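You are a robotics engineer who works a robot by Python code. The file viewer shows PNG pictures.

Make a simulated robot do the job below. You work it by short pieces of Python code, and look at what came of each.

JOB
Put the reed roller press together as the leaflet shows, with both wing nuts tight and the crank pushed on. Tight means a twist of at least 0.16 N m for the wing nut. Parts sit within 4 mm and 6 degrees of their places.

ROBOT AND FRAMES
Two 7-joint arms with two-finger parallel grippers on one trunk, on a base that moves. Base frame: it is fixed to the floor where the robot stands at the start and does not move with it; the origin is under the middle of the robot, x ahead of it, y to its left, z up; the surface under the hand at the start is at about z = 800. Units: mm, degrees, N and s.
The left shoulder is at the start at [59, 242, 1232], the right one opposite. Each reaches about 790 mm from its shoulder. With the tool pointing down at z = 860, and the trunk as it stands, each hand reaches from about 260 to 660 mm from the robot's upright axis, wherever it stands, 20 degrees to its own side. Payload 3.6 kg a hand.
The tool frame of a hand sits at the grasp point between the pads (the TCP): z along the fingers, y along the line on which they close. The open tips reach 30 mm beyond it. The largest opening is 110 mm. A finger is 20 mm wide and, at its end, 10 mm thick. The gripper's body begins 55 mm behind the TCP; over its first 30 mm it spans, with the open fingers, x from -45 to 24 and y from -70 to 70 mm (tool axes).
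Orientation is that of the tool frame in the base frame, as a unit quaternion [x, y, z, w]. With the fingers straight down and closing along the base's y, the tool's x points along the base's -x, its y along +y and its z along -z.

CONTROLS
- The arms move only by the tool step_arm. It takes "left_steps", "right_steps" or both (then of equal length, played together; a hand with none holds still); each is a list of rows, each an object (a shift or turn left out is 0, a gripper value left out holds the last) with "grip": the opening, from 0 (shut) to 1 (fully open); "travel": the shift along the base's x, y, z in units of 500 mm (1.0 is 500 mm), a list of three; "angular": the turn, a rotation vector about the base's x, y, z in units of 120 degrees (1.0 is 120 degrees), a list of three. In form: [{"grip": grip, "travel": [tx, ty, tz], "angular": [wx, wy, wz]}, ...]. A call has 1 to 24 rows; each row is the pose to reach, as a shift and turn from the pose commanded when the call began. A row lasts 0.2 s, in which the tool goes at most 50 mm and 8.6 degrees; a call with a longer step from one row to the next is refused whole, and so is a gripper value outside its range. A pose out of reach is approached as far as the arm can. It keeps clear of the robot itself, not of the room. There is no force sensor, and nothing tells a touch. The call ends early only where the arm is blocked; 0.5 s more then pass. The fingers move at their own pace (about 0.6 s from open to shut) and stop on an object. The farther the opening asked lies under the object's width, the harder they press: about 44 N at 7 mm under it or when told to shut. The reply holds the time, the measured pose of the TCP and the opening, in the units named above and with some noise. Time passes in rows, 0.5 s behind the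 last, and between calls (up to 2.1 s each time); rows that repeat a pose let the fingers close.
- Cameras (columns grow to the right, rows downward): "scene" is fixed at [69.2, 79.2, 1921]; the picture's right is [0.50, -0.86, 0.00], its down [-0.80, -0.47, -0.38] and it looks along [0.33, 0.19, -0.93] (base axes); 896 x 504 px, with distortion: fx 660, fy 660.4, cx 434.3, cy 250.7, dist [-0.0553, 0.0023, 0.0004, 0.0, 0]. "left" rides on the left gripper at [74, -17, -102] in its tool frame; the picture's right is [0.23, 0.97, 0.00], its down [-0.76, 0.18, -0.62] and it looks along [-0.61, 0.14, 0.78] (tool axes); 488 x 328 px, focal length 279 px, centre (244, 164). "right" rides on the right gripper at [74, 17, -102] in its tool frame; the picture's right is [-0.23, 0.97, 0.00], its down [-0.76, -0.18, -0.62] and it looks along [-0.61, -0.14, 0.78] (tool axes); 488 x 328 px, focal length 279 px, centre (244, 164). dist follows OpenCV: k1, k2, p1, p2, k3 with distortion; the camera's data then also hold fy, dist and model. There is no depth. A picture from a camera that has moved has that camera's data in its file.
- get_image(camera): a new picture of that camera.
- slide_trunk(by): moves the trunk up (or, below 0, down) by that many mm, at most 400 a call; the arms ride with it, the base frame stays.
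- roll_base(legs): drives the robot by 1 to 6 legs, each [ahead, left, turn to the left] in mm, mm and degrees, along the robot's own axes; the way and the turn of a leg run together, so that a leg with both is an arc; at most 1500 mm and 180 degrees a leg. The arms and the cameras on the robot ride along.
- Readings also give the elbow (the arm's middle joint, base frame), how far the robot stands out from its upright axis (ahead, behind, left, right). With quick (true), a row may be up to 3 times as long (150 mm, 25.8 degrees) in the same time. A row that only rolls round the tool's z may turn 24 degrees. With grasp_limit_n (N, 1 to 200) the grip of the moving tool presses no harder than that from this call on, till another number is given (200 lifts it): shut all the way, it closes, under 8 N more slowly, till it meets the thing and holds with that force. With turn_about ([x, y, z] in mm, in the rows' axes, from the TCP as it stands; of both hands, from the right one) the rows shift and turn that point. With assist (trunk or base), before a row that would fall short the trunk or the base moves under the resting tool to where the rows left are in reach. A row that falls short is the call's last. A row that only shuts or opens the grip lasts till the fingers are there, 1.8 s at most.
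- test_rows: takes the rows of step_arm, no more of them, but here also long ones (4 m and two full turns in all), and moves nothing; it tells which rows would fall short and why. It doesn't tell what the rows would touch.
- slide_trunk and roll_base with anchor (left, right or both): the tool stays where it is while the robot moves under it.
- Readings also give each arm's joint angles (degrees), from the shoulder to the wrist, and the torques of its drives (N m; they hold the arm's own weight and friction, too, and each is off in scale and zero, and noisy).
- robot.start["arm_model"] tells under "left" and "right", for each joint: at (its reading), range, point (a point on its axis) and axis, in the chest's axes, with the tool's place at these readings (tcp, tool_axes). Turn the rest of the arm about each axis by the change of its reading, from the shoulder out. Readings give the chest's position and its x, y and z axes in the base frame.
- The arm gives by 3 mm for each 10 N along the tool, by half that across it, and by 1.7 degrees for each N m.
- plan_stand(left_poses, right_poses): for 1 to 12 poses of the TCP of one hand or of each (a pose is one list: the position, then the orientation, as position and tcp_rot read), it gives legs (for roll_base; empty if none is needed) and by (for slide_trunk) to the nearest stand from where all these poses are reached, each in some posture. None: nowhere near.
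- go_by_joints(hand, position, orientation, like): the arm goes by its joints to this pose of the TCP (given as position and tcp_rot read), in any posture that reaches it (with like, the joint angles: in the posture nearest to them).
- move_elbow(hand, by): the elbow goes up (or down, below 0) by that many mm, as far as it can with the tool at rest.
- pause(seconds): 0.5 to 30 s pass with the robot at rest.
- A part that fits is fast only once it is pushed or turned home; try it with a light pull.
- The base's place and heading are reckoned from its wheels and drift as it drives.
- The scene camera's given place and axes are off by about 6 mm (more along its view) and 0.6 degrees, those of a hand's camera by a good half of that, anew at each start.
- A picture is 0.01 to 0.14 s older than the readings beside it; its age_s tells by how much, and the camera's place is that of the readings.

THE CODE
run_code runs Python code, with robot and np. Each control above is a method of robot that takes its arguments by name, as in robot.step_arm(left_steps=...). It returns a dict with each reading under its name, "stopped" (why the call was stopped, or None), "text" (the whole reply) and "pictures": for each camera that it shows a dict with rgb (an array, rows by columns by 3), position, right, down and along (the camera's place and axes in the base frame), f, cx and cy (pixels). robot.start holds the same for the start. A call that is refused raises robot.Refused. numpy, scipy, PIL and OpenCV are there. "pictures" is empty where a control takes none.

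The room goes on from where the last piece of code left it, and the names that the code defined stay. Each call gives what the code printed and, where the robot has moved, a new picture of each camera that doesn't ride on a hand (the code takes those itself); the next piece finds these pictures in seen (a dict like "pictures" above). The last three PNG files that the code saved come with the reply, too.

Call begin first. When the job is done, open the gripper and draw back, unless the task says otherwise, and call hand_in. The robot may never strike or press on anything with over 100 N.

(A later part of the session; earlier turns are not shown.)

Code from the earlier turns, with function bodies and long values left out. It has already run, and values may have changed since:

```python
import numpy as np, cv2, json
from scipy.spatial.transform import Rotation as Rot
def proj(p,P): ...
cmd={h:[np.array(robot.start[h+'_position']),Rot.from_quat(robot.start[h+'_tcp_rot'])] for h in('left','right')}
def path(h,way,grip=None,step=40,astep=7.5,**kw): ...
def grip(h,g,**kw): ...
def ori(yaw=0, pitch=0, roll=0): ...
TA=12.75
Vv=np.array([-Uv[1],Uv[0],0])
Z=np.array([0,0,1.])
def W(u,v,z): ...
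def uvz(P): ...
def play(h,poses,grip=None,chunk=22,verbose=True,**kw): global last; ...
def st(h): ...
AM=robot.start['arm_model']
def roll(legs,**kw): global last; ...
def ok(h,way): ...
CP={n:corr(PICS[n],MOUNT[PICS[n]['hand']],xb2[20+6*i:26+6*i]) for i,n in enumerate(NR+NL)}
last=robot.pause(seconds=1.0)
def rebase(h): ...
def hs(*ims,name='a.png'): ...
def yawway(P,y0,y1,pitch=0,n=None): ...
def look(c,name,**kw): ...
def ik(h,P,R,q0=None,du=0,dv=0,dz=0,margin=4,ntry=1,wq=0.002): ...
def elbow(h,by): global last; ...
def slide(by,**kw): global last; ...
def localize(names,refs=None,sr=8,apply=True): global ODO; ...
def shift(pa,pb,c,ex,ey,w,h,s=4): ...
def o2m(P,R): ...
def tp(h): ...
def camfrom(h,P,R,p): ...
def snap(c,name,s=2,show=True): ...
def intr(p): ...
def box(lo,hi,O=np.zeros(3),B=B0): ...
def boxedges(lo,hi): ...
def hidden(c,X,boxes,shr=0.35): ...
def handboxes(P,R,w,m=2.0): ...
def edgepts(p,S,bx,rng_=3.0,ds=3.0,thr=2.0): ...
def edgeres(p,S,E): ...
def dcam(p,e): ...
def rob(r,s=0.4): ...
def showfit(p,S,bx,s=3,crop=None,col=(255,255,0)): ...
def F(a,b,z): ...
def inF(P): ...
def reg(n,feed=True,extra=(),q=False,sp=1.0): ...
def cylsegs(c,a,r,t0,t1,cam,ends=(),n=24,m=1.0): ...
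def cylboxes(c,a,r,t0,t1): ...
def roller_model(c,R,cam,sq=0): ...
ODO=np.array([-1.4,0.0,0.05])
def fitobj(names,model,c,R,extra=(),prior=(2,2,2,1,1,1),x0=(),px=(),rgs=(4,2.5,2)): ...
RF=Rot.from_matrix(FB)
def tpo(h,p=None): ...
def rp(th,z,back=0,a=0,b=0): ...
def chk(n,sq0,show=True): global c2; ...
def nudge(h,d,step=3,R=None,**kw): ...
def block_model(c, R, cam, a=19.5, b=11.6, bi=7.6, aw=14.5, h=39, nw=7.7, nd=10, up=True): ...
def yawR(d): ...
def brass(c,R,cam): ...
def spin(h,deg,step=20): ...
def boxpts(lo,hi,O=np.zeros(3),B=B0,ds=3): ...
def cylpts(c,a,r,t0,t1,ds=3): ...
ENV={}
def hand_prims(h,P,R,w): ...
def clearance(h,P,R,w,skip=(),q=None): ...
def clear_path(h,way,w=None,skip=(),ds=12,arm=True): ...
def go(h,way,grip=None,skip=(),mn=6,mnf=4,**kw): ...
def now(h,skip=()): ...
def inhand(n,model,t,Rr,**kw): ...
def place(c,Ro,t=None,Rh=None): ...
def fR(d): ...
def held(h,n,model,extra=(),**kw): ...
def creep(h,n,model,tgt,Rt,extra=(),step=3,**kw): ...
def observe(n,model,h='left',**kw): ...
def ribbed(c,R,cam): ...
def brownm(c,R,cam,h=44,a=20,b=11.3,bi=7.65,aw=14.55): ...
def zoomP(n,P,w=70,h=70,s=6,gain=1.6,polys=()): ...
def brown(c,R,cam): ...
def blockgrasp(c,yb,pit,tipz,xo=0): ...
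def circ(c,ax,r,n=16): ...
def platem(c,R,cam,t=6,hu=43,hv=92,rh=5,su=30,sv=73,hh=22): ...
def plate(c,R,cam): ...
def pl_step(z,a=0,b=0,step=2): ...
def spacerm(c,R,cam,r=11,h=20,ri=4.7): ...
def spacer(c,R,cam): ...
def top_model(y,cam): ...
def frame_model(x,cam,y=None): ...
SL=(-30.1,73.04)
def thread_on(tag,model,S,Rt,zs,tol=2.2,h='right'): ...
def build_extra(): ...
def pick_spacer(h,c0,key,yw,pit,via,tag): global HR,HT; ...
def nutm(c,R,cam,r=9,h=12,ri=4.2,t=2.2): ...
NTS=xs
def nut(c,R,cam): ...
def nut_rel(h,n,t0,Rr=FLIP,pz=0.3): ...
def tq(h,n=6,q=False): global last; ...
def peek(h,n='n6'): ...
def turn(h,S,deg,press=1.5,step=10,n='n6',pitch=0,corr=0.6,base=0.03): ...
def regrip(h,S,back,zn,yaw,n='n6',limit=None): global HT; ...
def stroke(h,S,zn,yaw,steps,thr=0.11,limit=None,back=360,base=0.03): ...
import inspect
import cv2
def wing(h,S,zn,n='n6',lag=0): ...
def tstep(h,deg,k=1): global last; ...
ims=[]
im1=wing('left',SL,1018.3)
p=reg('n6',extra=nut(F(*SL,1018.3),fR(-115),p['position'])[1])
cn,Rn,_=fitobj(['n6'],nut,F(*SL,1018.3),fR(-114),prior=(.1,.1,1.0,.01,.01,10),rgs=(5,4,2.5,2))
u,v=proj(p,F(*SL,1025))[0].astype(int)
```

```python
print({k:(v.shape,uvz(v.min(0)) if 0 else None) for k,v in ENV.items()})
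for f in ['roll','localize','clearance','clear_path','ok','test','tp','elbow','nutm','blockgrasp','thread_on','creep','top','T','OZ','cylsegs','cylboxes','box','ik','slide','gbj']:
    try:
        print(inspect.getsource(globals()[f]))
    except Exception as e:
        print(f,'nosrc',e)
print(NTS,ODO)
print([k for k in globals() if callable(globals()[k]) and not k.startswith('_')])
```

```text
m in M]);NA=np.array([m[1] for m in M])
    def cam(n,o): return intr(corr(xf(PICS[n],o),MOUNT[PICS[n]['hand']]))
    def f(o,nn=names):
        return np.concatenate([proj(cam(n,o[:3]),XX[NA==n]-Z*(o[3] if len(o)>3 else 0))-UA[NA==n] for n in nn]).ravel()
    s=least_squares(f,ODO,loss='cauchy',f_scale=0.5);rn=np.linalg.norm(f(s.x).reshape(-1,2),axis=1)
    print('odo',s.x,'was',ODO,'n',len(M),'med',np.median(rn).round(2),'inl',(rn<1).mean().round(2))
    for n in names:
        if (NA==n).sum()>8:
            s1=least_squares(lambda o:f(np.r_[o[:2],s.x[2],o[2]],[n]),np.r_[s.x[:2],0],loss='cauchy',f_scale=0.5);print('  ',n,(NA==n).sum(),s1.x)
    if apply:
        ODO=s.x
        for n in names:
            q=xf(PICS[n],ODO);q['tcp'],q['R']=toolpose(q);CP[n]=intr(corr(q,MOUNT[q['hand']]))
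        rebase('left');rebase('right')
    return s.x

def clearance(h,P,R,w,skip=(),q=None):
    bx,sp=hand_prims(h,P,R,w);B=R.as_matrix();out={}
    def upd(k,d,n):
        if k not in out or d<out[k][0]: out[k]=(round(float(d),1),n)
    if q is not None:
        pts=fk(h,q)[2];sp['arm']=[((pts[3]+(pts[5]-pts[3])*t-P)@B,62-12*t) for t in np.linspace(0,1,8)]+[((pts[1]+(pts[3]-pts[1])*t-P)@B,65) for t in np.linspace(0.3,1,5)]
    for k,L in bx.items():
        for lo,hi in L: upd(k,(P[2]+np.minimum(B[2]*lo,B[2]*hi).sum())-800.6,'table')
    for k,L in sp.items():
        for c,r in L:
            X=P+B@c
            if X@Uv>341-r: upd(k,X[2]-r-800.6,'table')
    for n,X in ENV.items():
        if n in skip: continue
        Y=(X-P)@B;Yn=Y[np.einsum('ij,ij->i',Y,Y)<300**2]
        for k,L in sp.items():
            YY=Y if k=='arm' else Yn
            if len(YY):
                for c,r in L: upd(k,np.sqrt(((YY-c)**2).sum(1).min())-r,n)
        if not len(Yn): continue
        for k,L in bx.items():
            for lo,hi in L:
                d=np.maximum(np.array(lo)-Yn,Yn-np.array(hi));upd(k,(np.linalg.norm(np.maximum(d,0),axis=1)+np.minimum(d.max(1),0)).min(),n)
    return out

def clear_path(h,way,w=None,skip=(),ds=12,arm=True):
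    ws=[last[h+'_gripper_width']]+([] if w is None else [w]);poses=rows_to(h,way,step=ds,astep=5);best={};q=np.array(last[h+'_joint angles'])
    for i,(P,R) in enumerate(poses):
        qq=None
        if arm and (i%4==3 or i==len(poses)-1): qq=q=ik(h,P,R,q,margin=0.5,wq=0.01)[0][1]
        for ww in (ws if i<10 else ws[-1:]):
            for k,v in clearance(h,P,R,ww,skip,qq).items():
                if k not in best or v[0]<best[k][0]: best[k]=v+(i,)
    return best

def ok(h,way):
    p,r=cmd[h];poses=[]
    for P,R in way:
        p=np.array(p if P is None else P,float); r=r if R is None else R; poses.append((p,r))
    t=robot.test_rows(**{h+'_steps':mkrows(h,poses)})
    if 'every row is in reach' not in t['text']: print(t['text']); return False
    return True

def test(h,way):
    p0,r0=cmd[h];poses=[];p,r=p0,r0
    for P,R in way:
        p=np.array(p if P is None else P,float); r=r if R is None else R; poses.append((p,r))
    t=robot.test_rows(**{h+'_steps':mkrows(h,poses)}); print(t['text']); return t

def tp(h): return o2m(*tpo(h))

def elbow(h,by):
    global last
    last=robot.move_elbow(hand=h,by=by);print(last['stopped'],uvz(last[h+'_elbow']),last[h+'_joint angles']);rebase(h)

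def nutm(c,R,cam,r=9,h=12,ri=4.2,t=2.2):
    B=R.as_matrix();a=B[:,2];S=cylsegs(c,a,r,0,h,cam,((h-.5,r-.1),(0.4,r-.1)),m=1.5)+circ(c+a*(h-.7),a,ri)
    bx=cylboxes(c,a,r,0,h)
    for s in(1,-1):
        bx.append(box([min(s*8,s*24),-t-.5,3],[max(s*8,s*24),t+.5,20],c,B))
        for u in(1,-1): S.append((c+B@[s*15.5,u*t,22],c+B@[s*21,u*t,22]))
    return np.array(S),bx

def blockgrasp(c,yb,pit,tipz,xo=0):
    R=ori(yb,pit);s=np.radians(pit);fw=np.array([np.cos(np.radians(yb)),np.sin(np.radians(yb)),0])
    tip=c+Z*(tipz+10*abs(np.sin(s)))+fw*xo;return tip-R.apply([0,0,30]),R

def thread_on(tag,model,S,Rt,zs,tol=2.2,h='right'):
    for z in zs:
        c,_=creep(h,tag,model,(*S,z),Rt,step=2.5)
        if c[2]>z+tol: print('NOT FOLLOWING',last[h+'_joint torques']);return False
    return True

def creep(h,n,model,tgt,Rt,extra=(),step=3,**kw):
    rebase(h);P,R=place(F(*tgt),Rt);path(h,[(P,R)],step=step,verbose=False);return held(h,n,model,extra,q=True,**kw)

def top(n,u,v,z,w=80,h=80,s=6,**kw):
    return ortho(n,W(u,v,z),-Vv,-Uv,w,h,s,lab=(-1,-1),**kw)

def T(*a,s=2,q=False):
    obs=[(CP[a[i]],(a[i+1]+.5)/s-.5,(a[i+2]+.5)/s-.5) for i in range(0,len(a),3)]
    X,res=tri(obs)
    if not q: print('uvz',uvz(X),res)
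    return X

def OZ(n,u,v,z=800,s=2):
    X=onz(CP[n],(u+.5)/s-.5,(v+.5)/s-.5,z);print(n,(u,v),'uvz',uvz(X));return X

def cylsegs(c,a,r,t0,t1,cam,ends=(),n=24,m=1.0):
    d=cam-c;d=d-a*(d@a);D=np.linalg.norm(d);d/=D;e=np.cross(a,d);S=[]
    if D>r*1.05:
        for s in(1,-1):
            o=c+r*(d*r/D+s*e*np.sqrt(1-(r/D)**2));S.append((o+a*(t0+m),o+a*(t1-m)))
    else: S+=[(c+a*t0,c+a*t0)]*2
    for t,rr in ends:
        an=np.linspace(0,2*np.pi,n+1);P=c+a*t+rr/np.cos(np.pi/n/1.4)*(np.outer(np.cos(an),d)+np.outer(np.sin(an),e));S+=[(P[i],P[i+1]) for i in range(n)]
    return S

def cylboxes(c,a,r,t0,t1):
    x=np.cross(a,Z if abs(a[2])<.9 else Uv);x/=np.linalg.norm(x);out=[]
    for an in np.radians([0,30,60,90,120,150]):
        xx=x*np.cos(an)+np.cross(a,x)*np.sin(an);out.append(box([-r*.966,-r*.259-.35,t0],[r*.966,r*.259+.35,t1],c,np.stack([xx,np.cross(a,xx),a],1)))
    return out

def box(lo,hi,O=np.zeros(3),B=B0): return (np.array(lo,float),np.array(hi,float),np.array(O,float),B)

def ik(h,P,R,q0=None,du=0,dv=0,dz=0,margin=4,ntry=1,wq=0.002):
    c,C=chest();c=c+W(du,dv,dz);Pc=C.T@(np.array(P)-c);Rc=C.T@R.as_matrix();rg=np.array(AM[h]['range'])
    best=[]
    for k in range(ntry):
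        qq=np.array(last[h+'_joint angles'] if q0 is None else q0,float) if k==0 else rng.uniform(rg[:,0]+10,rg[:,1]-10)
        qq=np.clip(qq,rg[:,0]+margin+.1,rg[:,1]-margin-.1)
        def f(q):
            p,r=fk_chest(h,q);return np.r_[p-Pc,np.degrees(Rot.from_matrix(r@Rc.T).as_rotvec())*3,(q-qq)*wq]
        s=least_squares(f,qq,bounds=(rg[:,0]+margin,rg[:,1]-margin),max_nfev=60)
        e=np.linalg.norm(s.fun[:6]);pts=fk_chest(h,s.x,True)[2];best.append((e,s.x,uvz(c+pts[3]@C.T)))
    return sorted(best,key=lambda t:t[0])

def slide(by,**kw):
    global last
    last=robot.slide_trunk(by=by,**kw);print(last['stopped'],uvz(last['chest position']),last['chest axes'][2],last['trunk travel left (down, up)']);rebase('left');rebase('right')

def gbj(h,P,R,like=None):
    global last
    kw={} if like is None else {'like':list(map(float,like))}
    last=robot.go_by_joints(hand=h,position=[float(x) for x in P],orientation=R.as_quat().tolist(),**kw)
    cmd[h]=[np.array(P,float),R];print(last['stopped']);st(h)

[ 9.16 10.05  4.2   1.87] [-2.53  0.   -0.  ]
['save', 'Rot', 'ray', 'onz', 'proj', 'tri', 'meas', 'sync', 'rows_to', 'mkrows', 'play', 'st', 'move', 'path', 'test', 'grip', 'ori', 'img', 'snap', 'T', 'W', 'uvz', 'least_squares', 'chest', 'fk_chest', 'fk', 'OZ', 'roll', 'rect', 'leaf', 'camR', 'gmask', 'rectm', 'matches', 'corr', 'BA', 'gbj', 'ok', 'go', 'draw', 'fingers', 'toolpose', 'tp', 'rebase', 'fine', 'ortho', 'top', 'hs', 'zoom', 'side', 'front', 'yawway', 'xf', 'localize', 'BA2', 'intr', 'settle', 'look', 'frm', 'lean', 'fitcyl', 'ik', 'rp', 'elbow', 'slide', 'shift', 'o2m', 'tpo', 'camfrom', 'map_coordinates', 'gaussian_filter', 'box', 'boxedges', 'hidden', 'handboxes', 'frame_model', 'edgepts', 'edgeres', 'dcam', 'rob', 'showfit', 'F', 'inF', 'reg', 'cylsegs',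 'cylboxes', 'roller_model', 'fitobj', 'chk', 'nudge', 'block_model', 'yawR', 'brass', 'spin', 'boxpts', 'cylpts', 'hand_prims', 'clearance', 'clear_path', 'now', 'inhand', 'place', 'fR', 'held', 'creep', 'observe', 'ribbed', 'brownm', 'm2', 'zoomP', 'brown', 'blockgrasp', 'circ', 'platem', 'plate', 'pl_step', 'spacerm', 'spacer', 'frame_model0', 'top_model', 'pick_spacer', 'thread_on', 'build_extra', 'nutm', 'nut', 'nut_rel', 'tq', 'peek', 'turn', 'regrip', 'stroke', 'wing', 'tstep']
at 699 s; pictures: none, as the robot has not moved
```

```python
for k,v in ENV.items():
    X=np.array([uvz(x) for x in v[::max(1,len(v)//300)]]);print(k,len(v),X.min(0).round(),X.max(0).round())
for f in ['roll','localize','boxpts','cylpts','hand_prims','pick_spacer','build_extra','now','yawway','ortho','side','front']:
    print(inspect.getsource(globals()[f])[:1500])
```

```text
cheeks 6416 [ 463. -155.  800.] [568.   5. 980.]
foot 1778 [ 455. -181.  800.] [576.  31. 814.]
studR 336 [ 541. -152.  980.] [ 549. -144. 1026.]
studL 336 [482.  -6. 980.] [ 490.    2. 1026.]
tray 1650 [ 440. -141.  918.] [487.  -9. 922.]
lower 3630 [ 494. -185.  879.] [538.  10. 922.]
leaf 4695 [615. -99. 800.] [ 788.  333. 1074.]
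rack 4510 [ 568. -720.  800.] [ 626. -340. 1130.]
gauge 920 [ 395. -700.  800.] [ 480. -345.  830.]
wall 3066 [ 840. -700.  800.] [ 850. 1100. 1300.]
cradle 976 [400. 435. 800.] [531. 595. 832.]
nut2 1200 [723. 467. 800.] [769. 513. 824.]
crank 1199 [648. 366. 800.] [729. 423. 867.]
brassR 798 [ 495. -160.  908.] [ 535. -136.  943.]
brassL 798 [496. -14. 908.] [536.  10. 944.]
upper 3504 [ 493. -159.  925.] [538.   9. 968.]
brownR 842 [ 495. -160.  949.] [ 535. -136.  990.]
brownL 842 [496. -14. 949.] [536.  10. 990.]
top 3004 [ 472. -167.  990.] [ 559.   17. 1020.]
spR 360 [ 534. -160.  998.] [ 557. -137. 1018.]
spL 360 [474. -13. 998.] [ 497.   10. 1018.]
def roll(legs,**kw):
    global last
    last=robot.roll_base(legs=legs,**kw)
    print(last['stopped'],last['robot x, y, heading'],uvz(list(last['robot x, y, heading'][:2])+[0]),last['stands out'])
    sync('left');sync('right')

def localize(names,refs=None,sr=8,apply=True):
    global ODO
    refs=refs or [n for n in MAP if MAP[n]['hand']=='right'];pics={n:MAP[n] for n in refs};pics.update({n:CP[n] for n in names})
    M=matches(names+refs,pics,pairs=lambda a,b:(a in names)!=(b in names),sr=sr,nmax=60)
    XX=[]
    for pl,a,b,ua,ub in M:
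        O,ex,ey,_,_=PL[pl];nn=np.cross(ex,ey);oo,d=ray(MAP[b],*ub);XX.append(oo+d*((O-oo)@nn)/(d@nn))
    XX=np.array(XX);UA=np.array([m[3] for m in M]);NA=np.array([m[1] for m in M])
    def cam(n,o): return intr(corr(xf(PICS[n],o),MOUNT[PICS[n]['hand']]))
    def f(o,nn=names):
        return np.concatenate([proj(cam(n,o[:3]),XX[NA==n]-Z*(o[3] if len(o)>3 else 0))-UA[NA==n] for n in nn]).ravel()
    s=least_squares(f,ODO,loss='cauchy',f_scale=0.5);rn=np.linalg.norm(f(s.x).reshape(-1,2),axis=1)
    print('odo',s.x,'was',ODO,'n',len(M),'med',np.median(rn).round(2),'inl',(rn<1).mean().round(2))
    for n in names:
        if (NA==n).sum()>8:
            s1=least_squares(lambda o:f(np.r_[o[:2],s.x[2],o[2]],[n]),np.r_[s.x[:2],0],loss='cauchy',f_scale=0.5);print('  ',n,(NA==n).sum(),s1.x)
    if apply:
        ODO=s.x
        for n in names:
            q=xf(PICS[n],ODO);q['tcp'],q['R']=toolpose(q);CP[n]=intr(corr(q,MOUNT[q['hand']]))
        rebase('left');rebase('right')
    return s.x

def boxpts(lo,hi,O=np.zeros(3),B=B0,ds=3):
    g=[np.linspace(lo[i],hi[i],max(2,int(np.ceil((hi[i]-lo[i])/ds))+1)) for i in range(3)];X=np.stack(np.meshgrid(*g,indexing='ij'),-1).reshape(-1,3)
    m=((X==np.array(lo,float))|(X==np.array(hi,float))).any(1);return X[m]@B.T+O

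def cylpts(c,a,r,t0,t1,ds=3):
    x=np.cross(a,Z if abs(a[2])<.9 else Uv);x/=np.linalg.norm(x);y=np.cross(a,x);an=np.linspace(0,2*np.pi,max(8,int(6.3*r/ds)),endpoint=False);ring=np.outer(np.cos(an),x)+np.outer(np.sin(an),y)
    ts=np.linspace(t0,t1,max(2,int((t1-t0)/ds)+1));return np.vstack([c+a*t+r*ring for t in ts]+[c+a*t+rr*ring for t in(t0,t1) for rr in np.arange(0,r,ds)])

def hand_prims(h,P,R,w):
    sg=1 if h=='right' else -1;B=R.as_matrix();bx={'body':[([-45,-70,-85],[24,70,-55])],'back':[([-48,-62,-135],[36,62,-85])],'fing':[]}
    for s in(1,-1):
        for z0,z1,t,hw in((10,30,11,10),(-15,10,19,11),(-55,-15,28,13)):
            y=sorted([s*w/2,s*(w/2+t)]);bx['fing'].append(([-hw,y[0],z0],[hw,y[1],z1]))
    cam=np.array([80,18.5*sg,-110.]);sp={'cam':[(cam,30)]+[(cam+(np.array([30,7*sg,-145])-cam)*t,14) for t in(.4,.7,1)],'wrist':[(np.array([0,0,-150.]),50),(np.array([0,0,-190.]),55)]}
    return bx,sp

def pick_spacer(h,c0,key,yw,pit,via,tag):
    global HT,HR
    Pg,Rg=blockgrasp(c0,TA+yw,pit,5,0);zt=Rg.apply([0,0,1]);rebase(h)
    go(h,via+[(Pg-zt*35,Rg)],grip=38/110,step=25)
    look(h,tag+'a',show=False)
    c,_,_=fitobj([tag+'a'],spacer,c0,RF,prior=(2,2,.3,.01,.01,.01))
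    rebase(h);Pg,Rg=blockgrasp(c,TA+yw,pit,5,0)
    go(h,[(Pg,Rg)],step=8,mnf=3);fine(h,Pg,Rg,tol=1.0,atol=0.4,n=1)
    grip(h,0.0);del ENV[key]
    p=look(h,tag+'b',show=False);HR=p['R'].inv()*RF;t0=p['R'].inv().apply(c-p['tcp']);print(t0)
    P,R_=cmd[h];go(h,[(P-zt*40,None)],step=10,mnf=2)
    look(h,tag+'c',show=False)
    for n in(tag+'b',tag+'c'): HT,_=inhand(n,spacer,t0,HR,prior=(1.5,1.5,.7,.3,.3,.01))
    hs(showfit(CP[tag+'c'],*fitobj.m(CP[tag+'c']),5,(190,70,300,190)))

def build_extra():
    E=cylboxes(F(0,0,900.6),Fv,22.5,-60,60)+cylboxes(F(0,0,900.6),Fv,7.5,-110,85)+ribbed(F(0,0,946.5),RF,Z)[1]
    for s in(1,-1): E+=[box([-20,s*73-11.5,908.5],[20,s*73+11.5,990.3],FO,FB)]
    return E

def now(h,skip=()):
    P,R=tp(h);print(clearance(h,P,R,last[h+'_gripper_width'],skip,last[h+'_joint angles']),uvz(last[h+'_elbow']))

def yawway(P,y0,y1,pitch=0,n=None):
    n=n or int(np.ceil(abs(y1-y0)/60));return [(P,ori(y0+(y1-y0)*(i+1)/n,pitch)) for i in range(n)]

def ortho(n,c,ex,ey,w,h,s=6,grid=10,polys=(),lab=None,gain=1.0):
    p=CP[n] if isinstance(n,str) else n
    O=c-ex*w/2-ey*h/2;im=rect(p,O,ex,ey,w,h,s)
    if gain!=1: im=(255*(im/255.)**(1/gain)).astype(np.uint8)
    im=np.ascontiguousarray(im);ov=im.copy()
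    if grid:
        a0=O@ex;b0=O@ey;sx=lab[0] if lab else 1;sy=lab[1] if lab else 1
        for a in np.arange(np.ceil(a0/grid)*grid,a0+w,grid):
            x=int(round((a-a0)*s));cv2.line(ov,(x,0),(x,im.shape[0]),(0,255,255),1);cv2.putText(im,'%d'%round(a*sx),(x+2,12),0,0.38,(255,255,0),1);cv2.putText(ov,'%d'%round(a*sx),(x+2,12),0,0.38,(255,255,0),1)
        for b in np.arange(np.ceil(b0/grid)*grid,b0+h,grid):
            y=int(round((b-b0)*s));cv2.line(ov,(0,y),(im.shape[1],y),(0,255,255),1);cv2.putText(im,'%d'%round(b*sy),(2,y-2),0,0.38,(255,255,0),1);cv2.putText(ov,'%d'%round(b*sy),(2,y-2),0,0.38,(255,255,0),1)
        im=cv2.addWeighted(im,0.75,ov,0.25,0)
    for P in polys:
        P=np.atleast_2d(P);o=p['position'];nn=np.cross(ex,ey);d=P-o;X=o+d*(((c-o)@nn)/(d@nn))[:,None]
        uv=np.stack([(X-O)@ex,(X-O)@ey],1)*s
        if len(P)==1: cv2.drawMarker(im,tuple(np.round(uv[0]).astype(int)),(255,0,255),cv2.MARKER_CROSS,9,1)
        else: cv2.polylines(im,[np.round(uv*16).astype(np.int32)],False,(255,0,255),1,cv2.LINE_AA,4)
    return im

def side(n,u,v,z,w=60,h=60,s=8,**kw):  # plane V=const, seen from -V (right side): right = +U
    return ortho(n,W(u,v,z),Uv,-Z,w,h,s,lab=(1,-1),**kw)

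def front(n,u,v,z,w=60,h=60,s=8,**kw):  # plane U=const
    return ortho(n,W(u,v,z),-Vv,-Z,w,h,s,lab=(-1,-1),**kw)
at 699 s; pictures: none, as the robot has not moved
```

```python
ENV['nutL']=cylpts(F(*SL,1018.3),Z,25,0,23)
rebase('left');P,R=cmd['left']
go('left',[(P+Z*50,None),(W(450,100,1135),ori(TA-70)),(W(430,190,1110),ori(TA+0))],mnf=2,skip=('nutL',))
rebase('right');P,R=cmd['right']
go('right',[(P+Z*60-Vv*10,None),(W(430,-160,1150),ori(TA-270,0))]+yawway(W(400,-170,1150),TA-270,TA-10))
now('left');now('right')
```

```text
left t 703.9 uvz [ 432.99  189.   1108.9 ] err [ 2.99 -1.   -1.1 ] rerr [-0.09  0.24  0.11] w 61.8 q [137.1, 39.9, -125.5, 128.3, 134.6, -79.6, 96.6]
right hand would fall short: row 6, 7 (row 6: joint 4, 6, 7 at its end (1 is at the shoulder); short by 1.0 mm and 81.0 degrees; another posture of the arm reaches the last pose; with assist the robot looks for a place from which the rows are in reach)
Traceback (most recent call last):
  File "code131", line 5, in <module>
    go('right',[(P+Z*60-Vv*10,None),(W(430,-160,1150),ori(TA-270,0))]+yawway(W(400,-170,1150),TA-270,TA-10))
    ~~^^^^^^^^^^^^^^^^^^^^^^^^^^^^^^^^^^^^^^^^^^^^^^^^^^^^^^^^^^^^^^^^^^^^^^^^^^^^^^^^^^^^^^^^^^^^^^^^^^^^^^
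  File "code59", line 69, in go
    if not ok(h,way): raise RuntimeError('not reachable')
                      ^^^^^^^^^^^^^^^^^^^^^^^^^^^^^^^^^^^
RuntimeError: not reachable
at 704 s; pictures: scene
```

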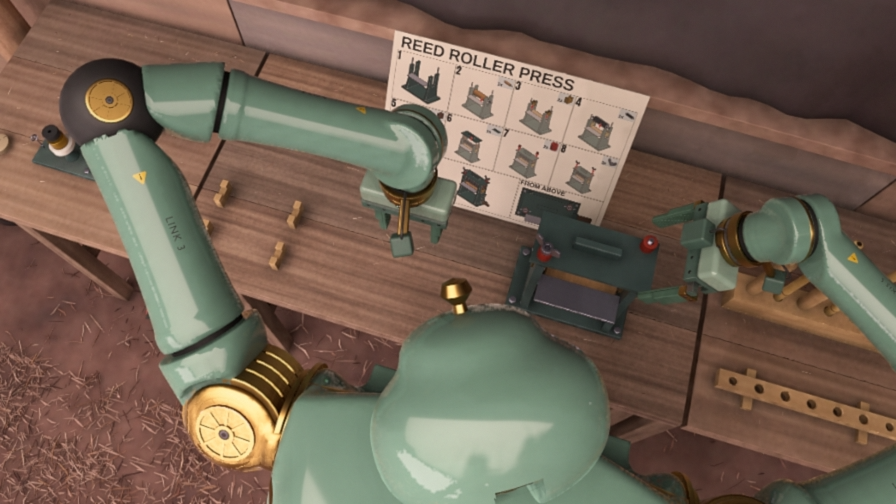

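```python
print(np.array(AM['right']['range']),np.array(AM['left']['range']))
rebase('right');P,R=cmd['right']
for u,v,z,y in [(440,-200,1110,-30),(460,-190,1110,-60),(460,-190,1110,-20),(480,-170,1100,-10)]:
    w=[(P+Z*40-Vv*10,None),(W(u,v,z),ori(TA-270,0))]+yawway(W(u,v,z),TA-270,TA+y)
    print(u,v,z,y,ok('right',w),clear_path('right',w))
```

```text
[[ -66.  170.]
 [ -23.  147.]
 [-147.  147.]
 [   2.  144.]
 [-164.  164.]
 [-164.  164.]
 [-172.  172.]] [[ -66.  170.]
 [ -23.  147.]
 [-147.  147.]
 [   2.  144.]
 [-164.  164.]
 [-164.  164.]
 [-172.  172.]]
right hand would fall short: row 6 (row 6: joint 5, 7 at its end (1 is at the shoulder); short by 1.0 mm and 41.0 degrees; another posture of the arm reaches the last pose; with assist the robot looks for a place from which the rows are in reach)
440 -200 1110 -30 False {'body': (110.2, 'studR', 0), 'back': (130.0, 'rack', 0), 'fing': (29.3, 'studR', 0), 'cam': (101.8, 'rack', 2), 'wrist': (127.5, 'rack', 0), 'arm': (141.4, 'rack', 3)}
right hand would fall short: row 6 (row 6: joint 5, 7 at its end (1 is at the shoulder); short by 2.0 mm and 72.0 degrees; another posture of the arm reaches the last pose; with assist the robot looks for a place from which the rows are in reach)
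460 -190 1110 -60 False {'body': (110.2, 'studR', 0), 'back': (130.0, 'rack', 0), 'fing': (29.3, 'studR', 0), 'cam': (101.8, 'rack', 2), 'wrist': (127.5, 'rack', 0), 'arm': (141.4, 'rack', 3)}
right hand would fall short: row 6, 7 (row 6: joint 5, 7 at its end (1 is at the shoulder); short by 3.0 mm and 82.0 degrees; another posture of the arm reaches the last pose; with assist the robot looks for a place from which the rows are in reach)
460 -190 1110 -20 False {'body': (110.2, 'studR', 0), 'back': (130.0, 'rack', 0), 'fing': (29.3, 'studR', 0), 'cam': (101.8, 'rack', 2), 'wrist': (127.5, 'rack', 0), 'arm': (141.4, 'rack', 3)}
right hand would fall short: row 6, 7 (row 6: joint 5, 7 at its end (1 is at the shoulder); short by 1.0 mm and 77.0 degrees; another posture of the arm reaches the last pose; with assist the robot looks for a place from which the rows are in reach)
480 -170 1100 -10 False {'body': (110.2, 'studR', 0), 'back': (130.0, 'rack', 0), 'fing': (29.3, 'studR', 0), 'cam': (101.8, 'rack', 2), 'wrist': (127.5, 'rack', 0), 'arm': (141.4, 'rack', 3)}
at 704 s; pictures: scene
```

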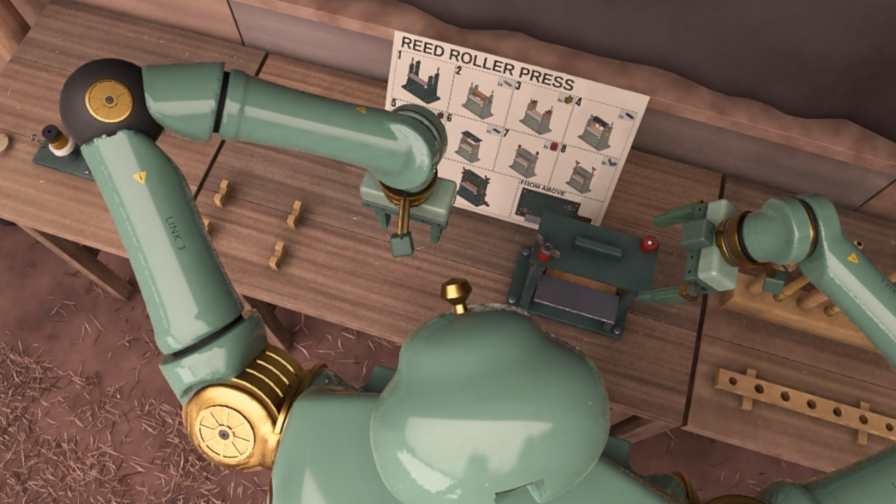

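```python
rebase('right');P,R=cmd['right']
go('right',[(P+Z*40-Vv*10,None),(W(440,-200,1120),ori(TA-270,0))]+yawway(W(440,-200,1120),TA-270,TA-150))
go('right',yawway(W(440,-200,1120),TA-150,TA-20))
now('left');now('right')
```

```text
right t 709.3 uvz [ 440.83 -199.1  1120.4 ] err [0.83 0.9  0.4 ] rerr [-0.08 -0.24  0.07] w 110.0 q [122.1, 54.6, -106.9, 128.0, -107.2, 102.3, 8.7]
right t 713.3 uvz [ 442.5  -199.89 1119.8 ] err [ 2.5   0.11 -0.2 ] rerr [0.28 0.16 0.37] w 110.0 q [128.0, 53.5, -113.9, 127.8, -102.7, 97.1, -120.9]
{'body': (156.2, 'nutL'), 'back': (185.0, 'nutL'), 'fing': (136.0, 'nutL'), 'cam': (234.0, 'nutL'), 'wrist': (228.9, 'nutL'), 'arm': (261.8, 'nutL')} [ 334.24  443.57 1396.8 ]
{'body': (153.4, 'studR'), 'back': (173.5, 'rack'), 'fing': (85.5, 'top'), 'cam': (222.7, 'nutL'), 'wrist': (218.3, 'rack'), 'arm': (226.5, 'rack')} [ 312.96 -459.7  1346.2 ]
at 713 s; pictures: scene
```

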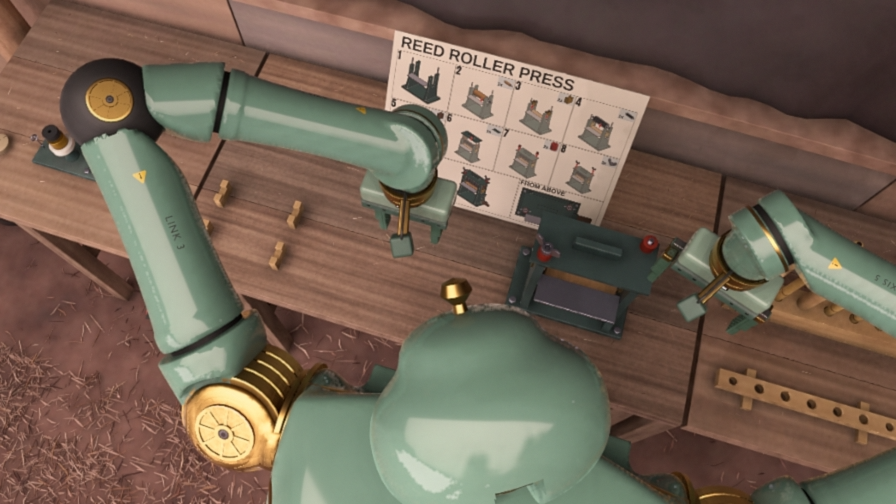

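```python
for dv in (200,260,320):
    for y in (-90,90):
        r=ik('left',W(746,490,832),ori(TA+y),du=55,dv=dv)[0];print(dv,y,r[0].round(1),r[1].round(),r[2].round())
roll([[0,270,0],[55,0,0]])
KF={h:None for h in('left','right')}
rebase('left');rebase('right');st('left');st('right')
look('right','la',show=False);look('left','lb',show=False)
hs(CP['la']['rgb'],CP['lb']['rgb'])
```

```text
200 -90 1.0 [  76.    8. -114.   11.  134.  -77.  -65.] [ 476.  476. 1130.]
200 90 0.9 [  75.    8. -109.   11.  130.  -78.  115.] [ 476.  476. 1130.]
260 -90 1.0 [  76.    2. -115.   11.  133.  -77.  -59.] [ 476.  505. 1130.]
260 90 1.0 [  76.    2. -113.   11.  131.  -78.  121.] [ 476.  505. 1130.]
320 -90 5.2 [  76.   -4. -113.   11.  129.  -77.  -53.] [ 473.  534. 1131.]
320 90 5.2 [  76.   -4. -116.   11.  132.  -77.  127.] [ 473.  534. 1131.]
None [66.1, 302.7, 12.6] [131.28 280.65   0.  ] [423.0, 306.0, 498.0, 547.0]
left t 716.4 uvz [ 484.48  454.18 1109.4 ] err [ 2.11 -0.3  -0.34] rerr [-0.04  0.04  0.05] w 61.8 q [136.2, 40.1, -124.9, 128.4, 134.2, -80.0, 97.1]
right t 716.4 uvz [ 493.85   63.78 1121.  ] err [ 2.74 -0.66  0.11] rerr [ 0.06 -0.07  0.02] w 110.0 q [127.9, 53.4, -113.9, 127.7, -102.7, 97.0, -120.6]
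at 717 s; pictures: scene, a.png
```

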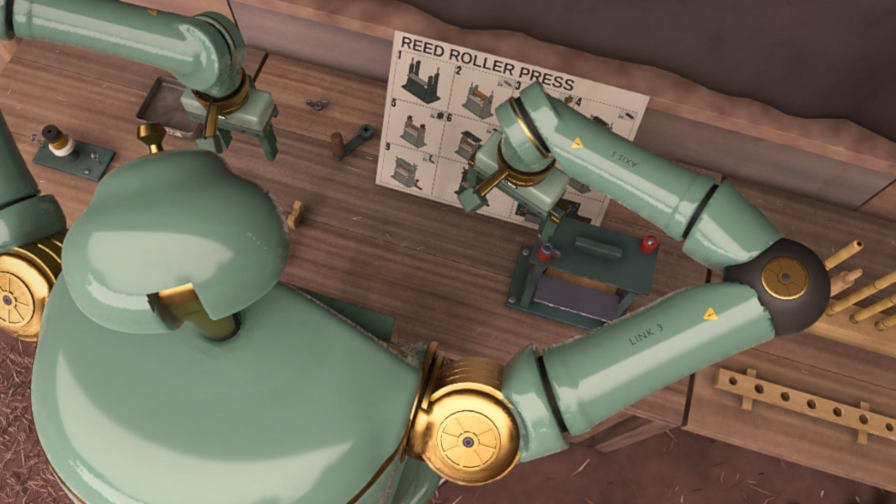

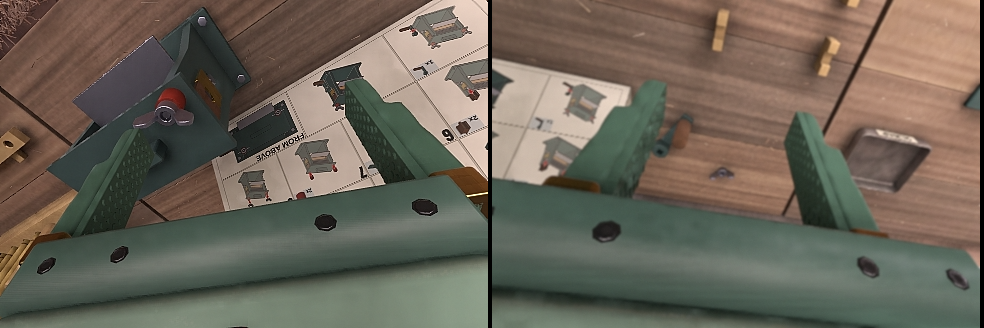

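```python
go('right',[(W(480,130,1100),ori(TA+0))])
look('right','lc',show=False)
localize(['la','lc'])
p=reg('la',feed=False,sp=3)
print(last['trunk travel left (down, up)'],uvz(last['chest position']),last['chest axes'])
for dz in (0,-60,-120):
    r=ik('left',W(746,490,832),ori(TA-90),dz=dz)[0];print(dz,r[0].round(1),r[1].round(),r[2].round())
```

```text
right t 718.5 uvz [ 483.14  128.34 1098.9 ] err [ 3.14 -1.66 -1.1 ] rerr [-0.13 -0.1   0.11] w 110.0 q [122.4, 41.5, -110.6, 128.6, -102.8, 91.1, -125.2]
odo [-0.85 -0.21  0.  ] was [-2.53  0.   -0.  ] n 678 med 0.19 inl 0.96
   la 322 [-0.83 -0.34  0.39]
   lc 356 [-1.17 -0.09  0.22]
reg la [-0.16  0.19 -0.2  -0.01  0.    0.01] sd [0.32 0.32 0.47] n 147 med 0.09 tcp F [ -22.88  139.43 1119.61]
[-362.0, 401.0] [ 164.89  283.29 1248.3 ] [[0.9705, 0.2203, -0.0983], [-0.2213, 0.9752, 0.0001], [0.0959, 0.0217, 0.9952]]
0 2.3 [  76.    2. -115.   11.  133.  -77.  -59.] [ 474.  507. 1130.]
-60 0.0 [  86.   14. -111.   38.  126.  -80.  -44.] [ 487.  572. 1124.]
-120 0.0 [  92.   18. -109.   48.  127.  -87.  -36.] [ 488.  596. 1100.]
at 719 s; pictures: scene
```

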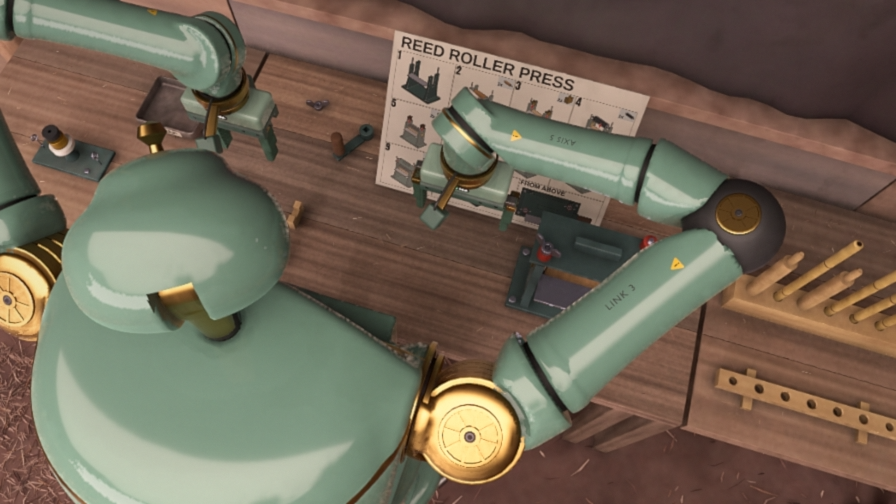

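```python
go('right',[(W(490,160,1110),ori(TA+0))])
slide(-70)
now('left');now('right')
go('left',[(W(620,440,1000),ori(TA+0))],grip=1.0)
look('left','c1',show=False)
go('left',[(W(690,430,960),ori(TA-45)),(W(690,430,950),ori(TA-90))])
look('left','c2',show=False)
hs(cv2.resize(CP['c1']['rgb'],None,fx=2,fy=2,interpolation=cv2.INTER_CUBIC),cv2.resize(CP['c2']['rgb'],None,fx=2,fy=2,interpolation=cv2.INTER_CUBIC))
```

```text
right t 719.8 uvz [ 491.02  159.57 1111.1 ] err [ 1.02 -0.43  1.1 ] rerr [-0.06  0.47 -0.12] w 110.0 q [122.0, 35.4, -107.7, 124.1, -100.1, 92.2, -124.0]
None [ 185.87  282.24 1179.4 ] [0.15, 0.034, 0.9881] [-292.0, 471.0]
{'body': (227.6, 'leaf'), 'back': (241.5, 'leaf'), 'fing': (178.6, 'cradle'), 'cam': (288.2, 'cradle'), 'wrist': (281.0, 'leaf'), 'arm': (298.6, 'leaf')} [ 403.31  715.74 1323.2 ]
{'body': (87.9, 'nutL'), 'back': (114.4, 'nutL'), 'fing': (57.4, 'nutL'), 'cam': (174.5, 'nutL'), 'wrist': (154.3, 'nutL'), 'arm': (152.5, 'nutL')} [ 456.86 -123.27 1269.1 ]
left t 723.2 uvz [623.77 440.39 997.9 ] err [ 3.77  0.39 -2.1 ] rerr [-0.1   0.13 -0.12] w 109.9 q [123.7, 31.3, -120.9, 101.2, 132.4, -82.8, 84.4]
left t 726.6 uvz [693.22 428.78 948.4 ] err [ 3.22 -1.22 -1.6 ] rerr [0.18 0.14 0.16] w 109.9 q [102.7, 26.0, -102.8, 79.4, 124.5, -95.8, -8.5]
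at 727 s; pictures: scene, a.png
```

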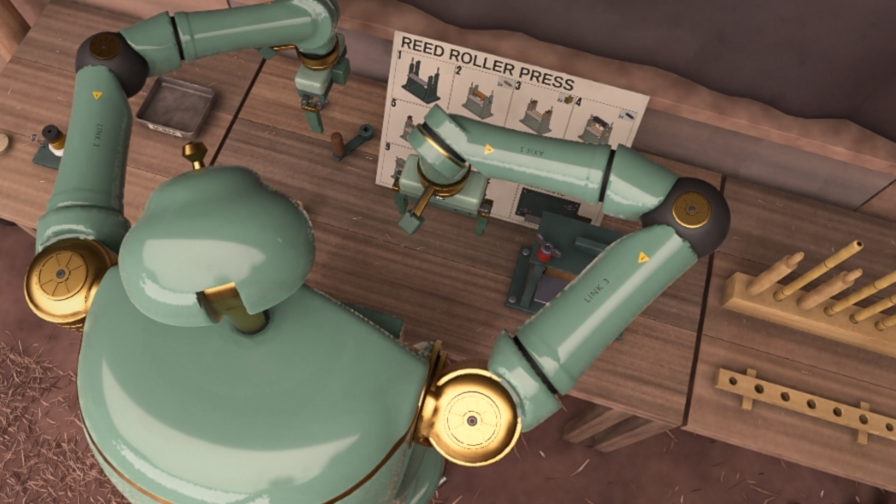

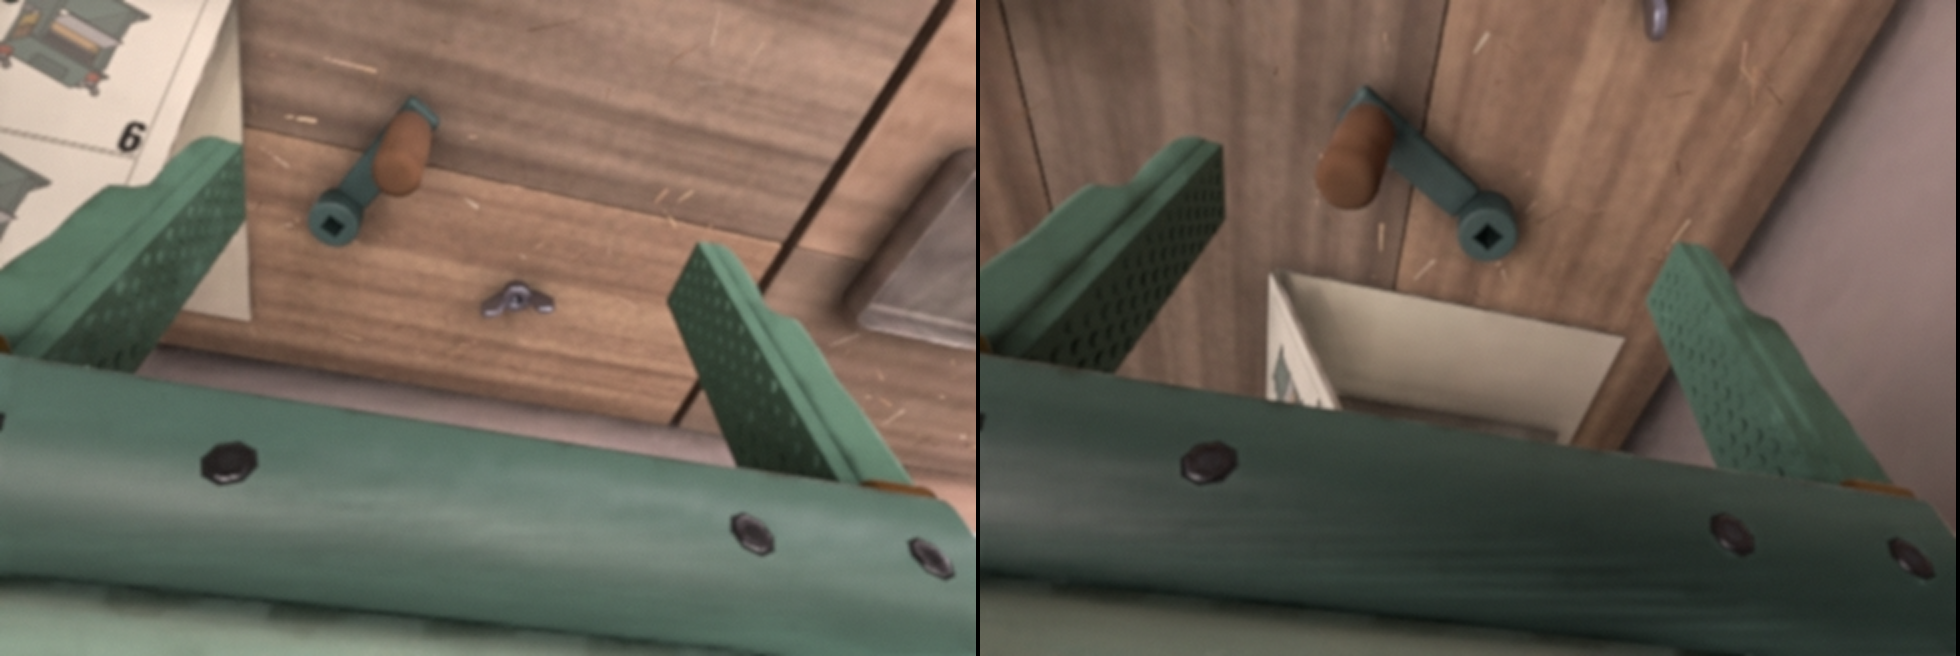

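```python
c2,R2,_=fitobj(['c1'],nut,W(746,490,800.6),yawR(-90),prior=(4,4,.1,.01,.01,10),rgs=(5,4,2.5,2));print(uvz(c2),R2.as_euler('zyx',degrees=True)[0]-TA)
yw=R2.as_euler('zyx',degrees=True)[0]
rebase('left');go('left',[(c2+Z*110,ori(yw)),(c2+Z*65,ori(yw))],grip=34/110,step=25)
look('left','m1',show=False)
c2,R2,_=fitobj(['m1'],nut,c2,R2,prior=(3,3,.1,.01,.01,8),rgs=(5,4,2.5,2));print(uvz(c2),R2.as_euler('zyx',degrees=True)[0]-TA)
p=CP['m1'];u,v=proj(p,c2+Z*8)[0].astype(int)
hs(showfit(p,*fitobj.m(p),s=5,crop=(u-45,v-55,u+45,v+55)),cv2.resize(p['rgb'],None,fx=2,fy=2))
```

```text
fit ['c1'] F [230.83 567.   800.6 ] d [ 3.02  1.01  0.    0.   -0.    4.79] sd [0.36 0.35 0.1  0.01 0.01 2.43] n 29 med 0.45
[749.03 491.   800.6 ] -85.21072918009118
  closest ('fing', (8.5, 'wall', 7))
left t 728.8 uvz [749.86 491.02 867.1 ] err [0.83 0.02 1.5 ] rerr [ 0.15 -0.17 -0.55] w 33.9 q [91.1, 22.9, -99.7, 56.1, 117.4, -89.8, -25.6]
fit ['m1'] F [231.92 568.07 800.6 ] d [ 1.09  1.07 -0.   -0.   -0.   -0.03] sd [0.11 0.19 0.1  0.01 0.01 0.67] n 30 med 0.22
[750.12 492.07 800.6 ] -85.23602123867474
at 729 s; pictures: scene, a.png
```

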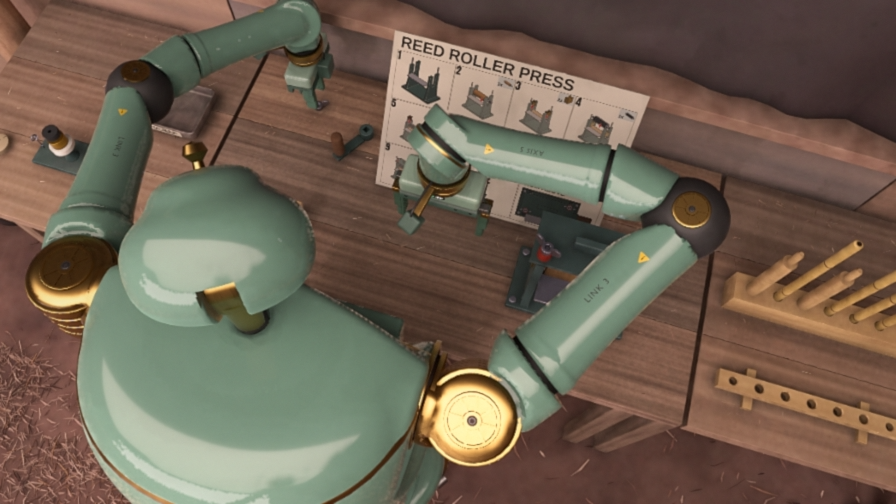

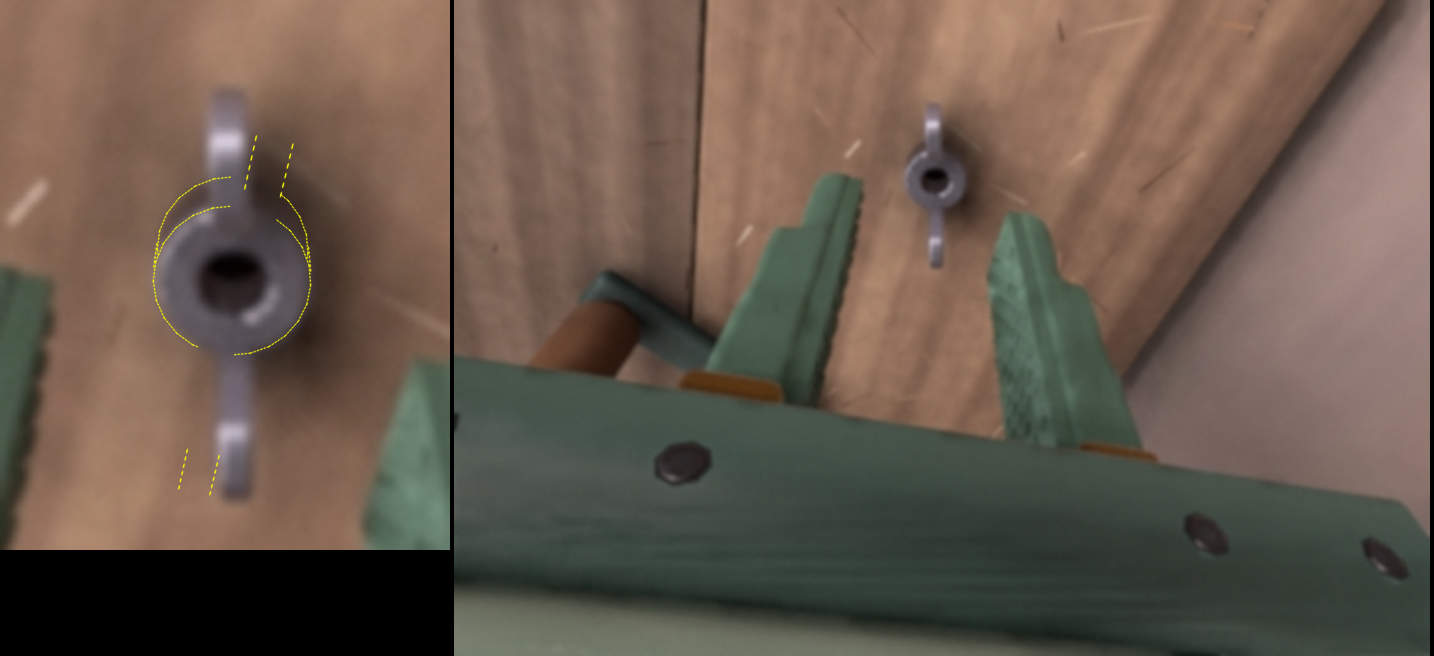

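```python
c2,R2,_=fitobj(['m1'],nut,c2,yawR(-73),prior=(3,3,.1,.01,.01,5),rgs=(3,2.5,2));yw=R2.as_euler('zyx',degrees=True)[0];print(uvz(c2),yw-TA)
im1=showfit(p,*fitobj.m(p),s=5,crop=(u-45,v-55,u+45,v+55))
rebase('left');go('left',[(c2+Z*50,ori(yw))],step=8,skip=('nut2',))
look('left','m2',show=False)
c2,R2,_=fitobj(['m2'],nut,c2,R2,prior=(2,2,.1,.01,.01,4));yw=R2.as_euler('zyx',degrees=True)[0];print(uvz(c2),yw-TA)
p=CP['m2'];u,v=proj(p,c2+Z*8)[0].astype(int)
hs(im1,showfit(p,*fitobj.m(p),s=5,crop=(u-45,v-55,u+45,v+55)),cv2.resize(p['rgb'],None,fx=2,fy=2))
```

```text
fit ['m1'] F [232.05 568.22 800.6 ] d [ 0.12  0.15 -0.   -0.   -0.    1.74] sd [0.1  0.16 0.1  0.01 0.01 0.4 ] n 39 med 0.25
[750.25 492.22 800.6 ] -71.25851560282129
  closest ('body', (9.5, 'wall', 2))
left t 730.2 uvz [749.84 491.84 850.5 ] err [-0.41 -0.38 -0.1 ] rerr [0.08 0.09 0.51] w 33.9 q [89.8, 22.0, -100.8, 53.8, 117.1, -87.5, -12.8]
fit ['m2'] F [231.91 568.03 800.6 ] d [-0.13 -0.18  0.   -0.   -0.   -0.75] sd [0.1  0.16 0.1  0.01 0.01 0.38] n 41 med 0.28
[750.11 492.03 800.6 ] -72.00476084767149
at 731 s; pictures: scene, a.png
```

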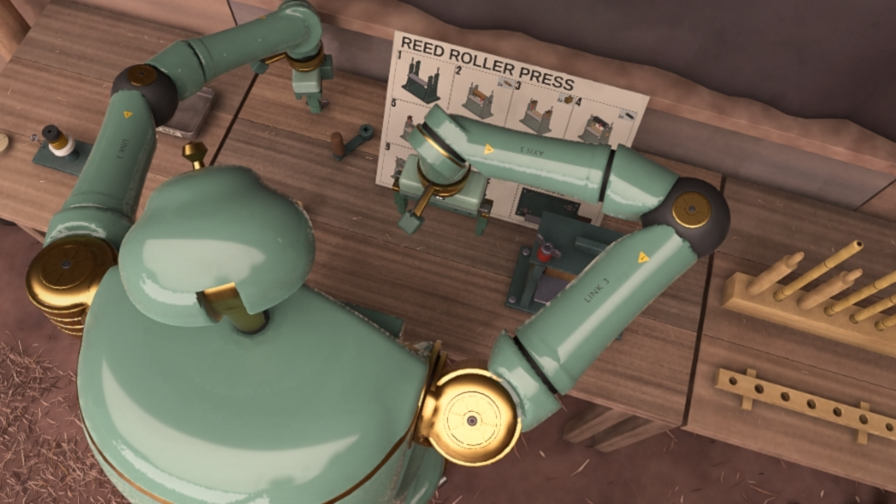

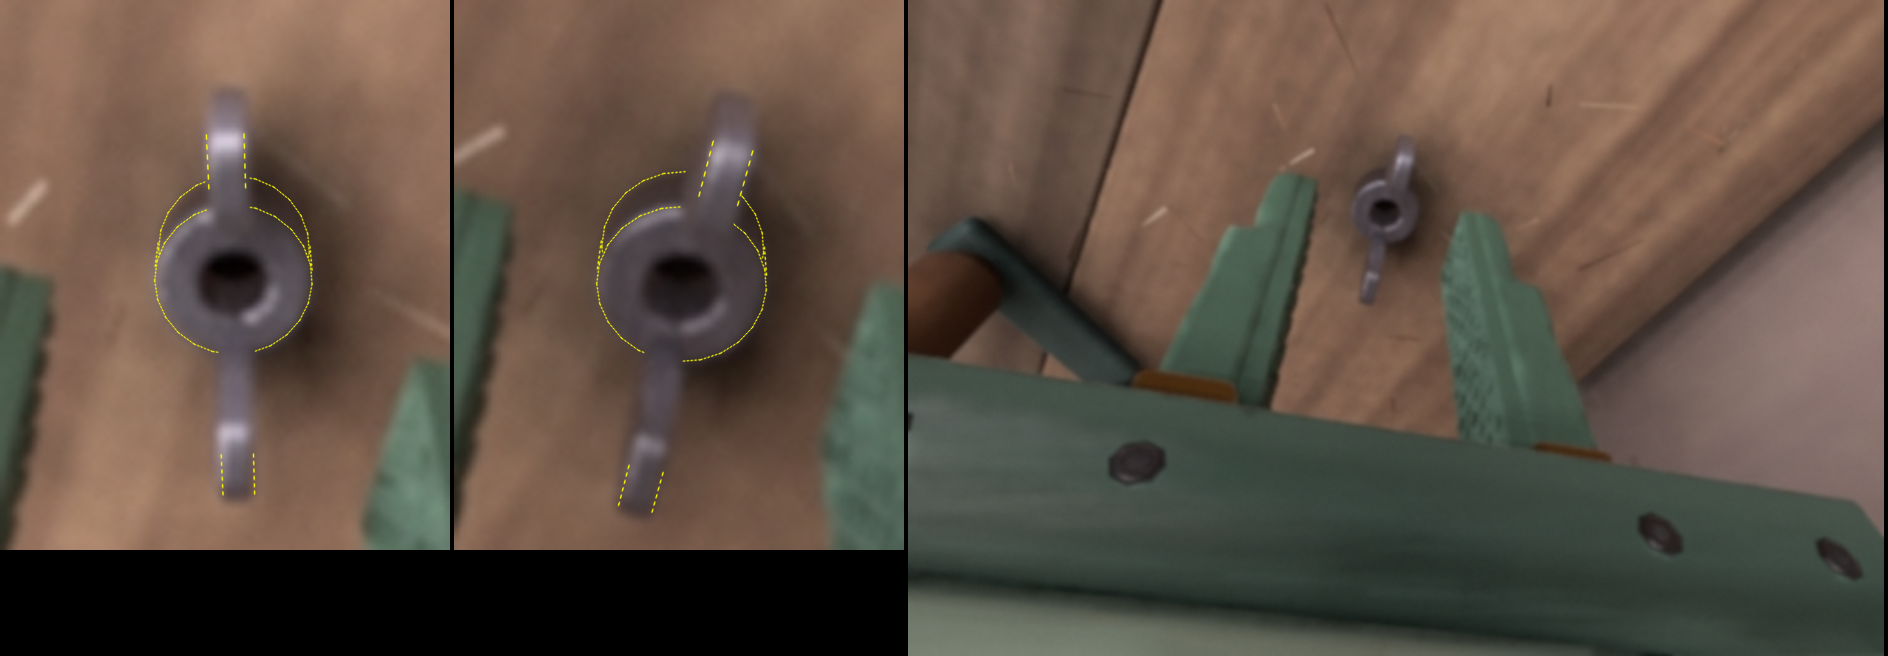

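```python
rebase('left');go('left',[(c2+Z*32.2,ori(yw))],step=5,skip=('nut2',),mnf=1)
for k in range(3):
    look('left','m3',show=False);p=CP['m3']
    c3,R3,_=fitobj(['m3'],nut,c2,R2,prior=(2,2,.1,.01,.01,4));t=p['R'].inv().apply(c3-p['tcp']);print('rel',t,uvz(p['tcp']),np.degrees(np.arcsin(p['R'].apply([0,0,1])[:2])))
    if np.hypot(t[0],t[1])<0.6 and abs(t[2]-31.9)<0.7: break
    rebase('left');path('left',[(c3+Z*31.9,ori(yw))],step=2,verbose=False)
u,v=proj(p,c3+Z*8)[0].astype(int);hs(showfit(p,*fitobj.m(p),s=5,crop=(u-65,v-55,u+65,v+55)))
```

```text
closest ('fing', (2.2, 'table', 1))
left t 732.1 uvz [751.57 492.27 831.6 ] err [ 1.46  0.23 -1.2 ] rerr [-0.01  0.16 -0.33] w 33.9 q [87.4, 20.3, -100.2, 50.1, 115.7, -86.0, -16.7]
fit ['m3'] F [231.61 567.79 800.6 ] d [-0.3  -0.25  0.01 -0.    0.   -0.18] sd [0.08 0.13 0.1  0.01 0.01 0.32] n 49 med 0.26
rel [-0.21 -0.6  30.95] [750.43 492.14 831.55] [-0.21 -0.  ]
fit ['m3'] F [231.63 567.67 800.6 ] d [-0.28 -0.36  0.01 -0.    0.   -0.08] sd [0.09 0.15 0.1  0.01 0.01 0.35] n 43 med 0.3
rel [-0.27 -0.05 32.66] [749.55 492.1  833.26] [ 0.48 -0.16]
fit ['m3'] F [231.36 566.68 800.6 ] d [-0.55 -1.35  0.01 -0.   -0.   -0.27] sd [0.09 0.14 0.1  0.01 0.01 0.34] n 49 med 0.29
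rel [-0.02  0.47 31.82] [749.27 490.53 832.43] [-0.31 -0.02]
at 735 s; pictures: scene, a.png
```

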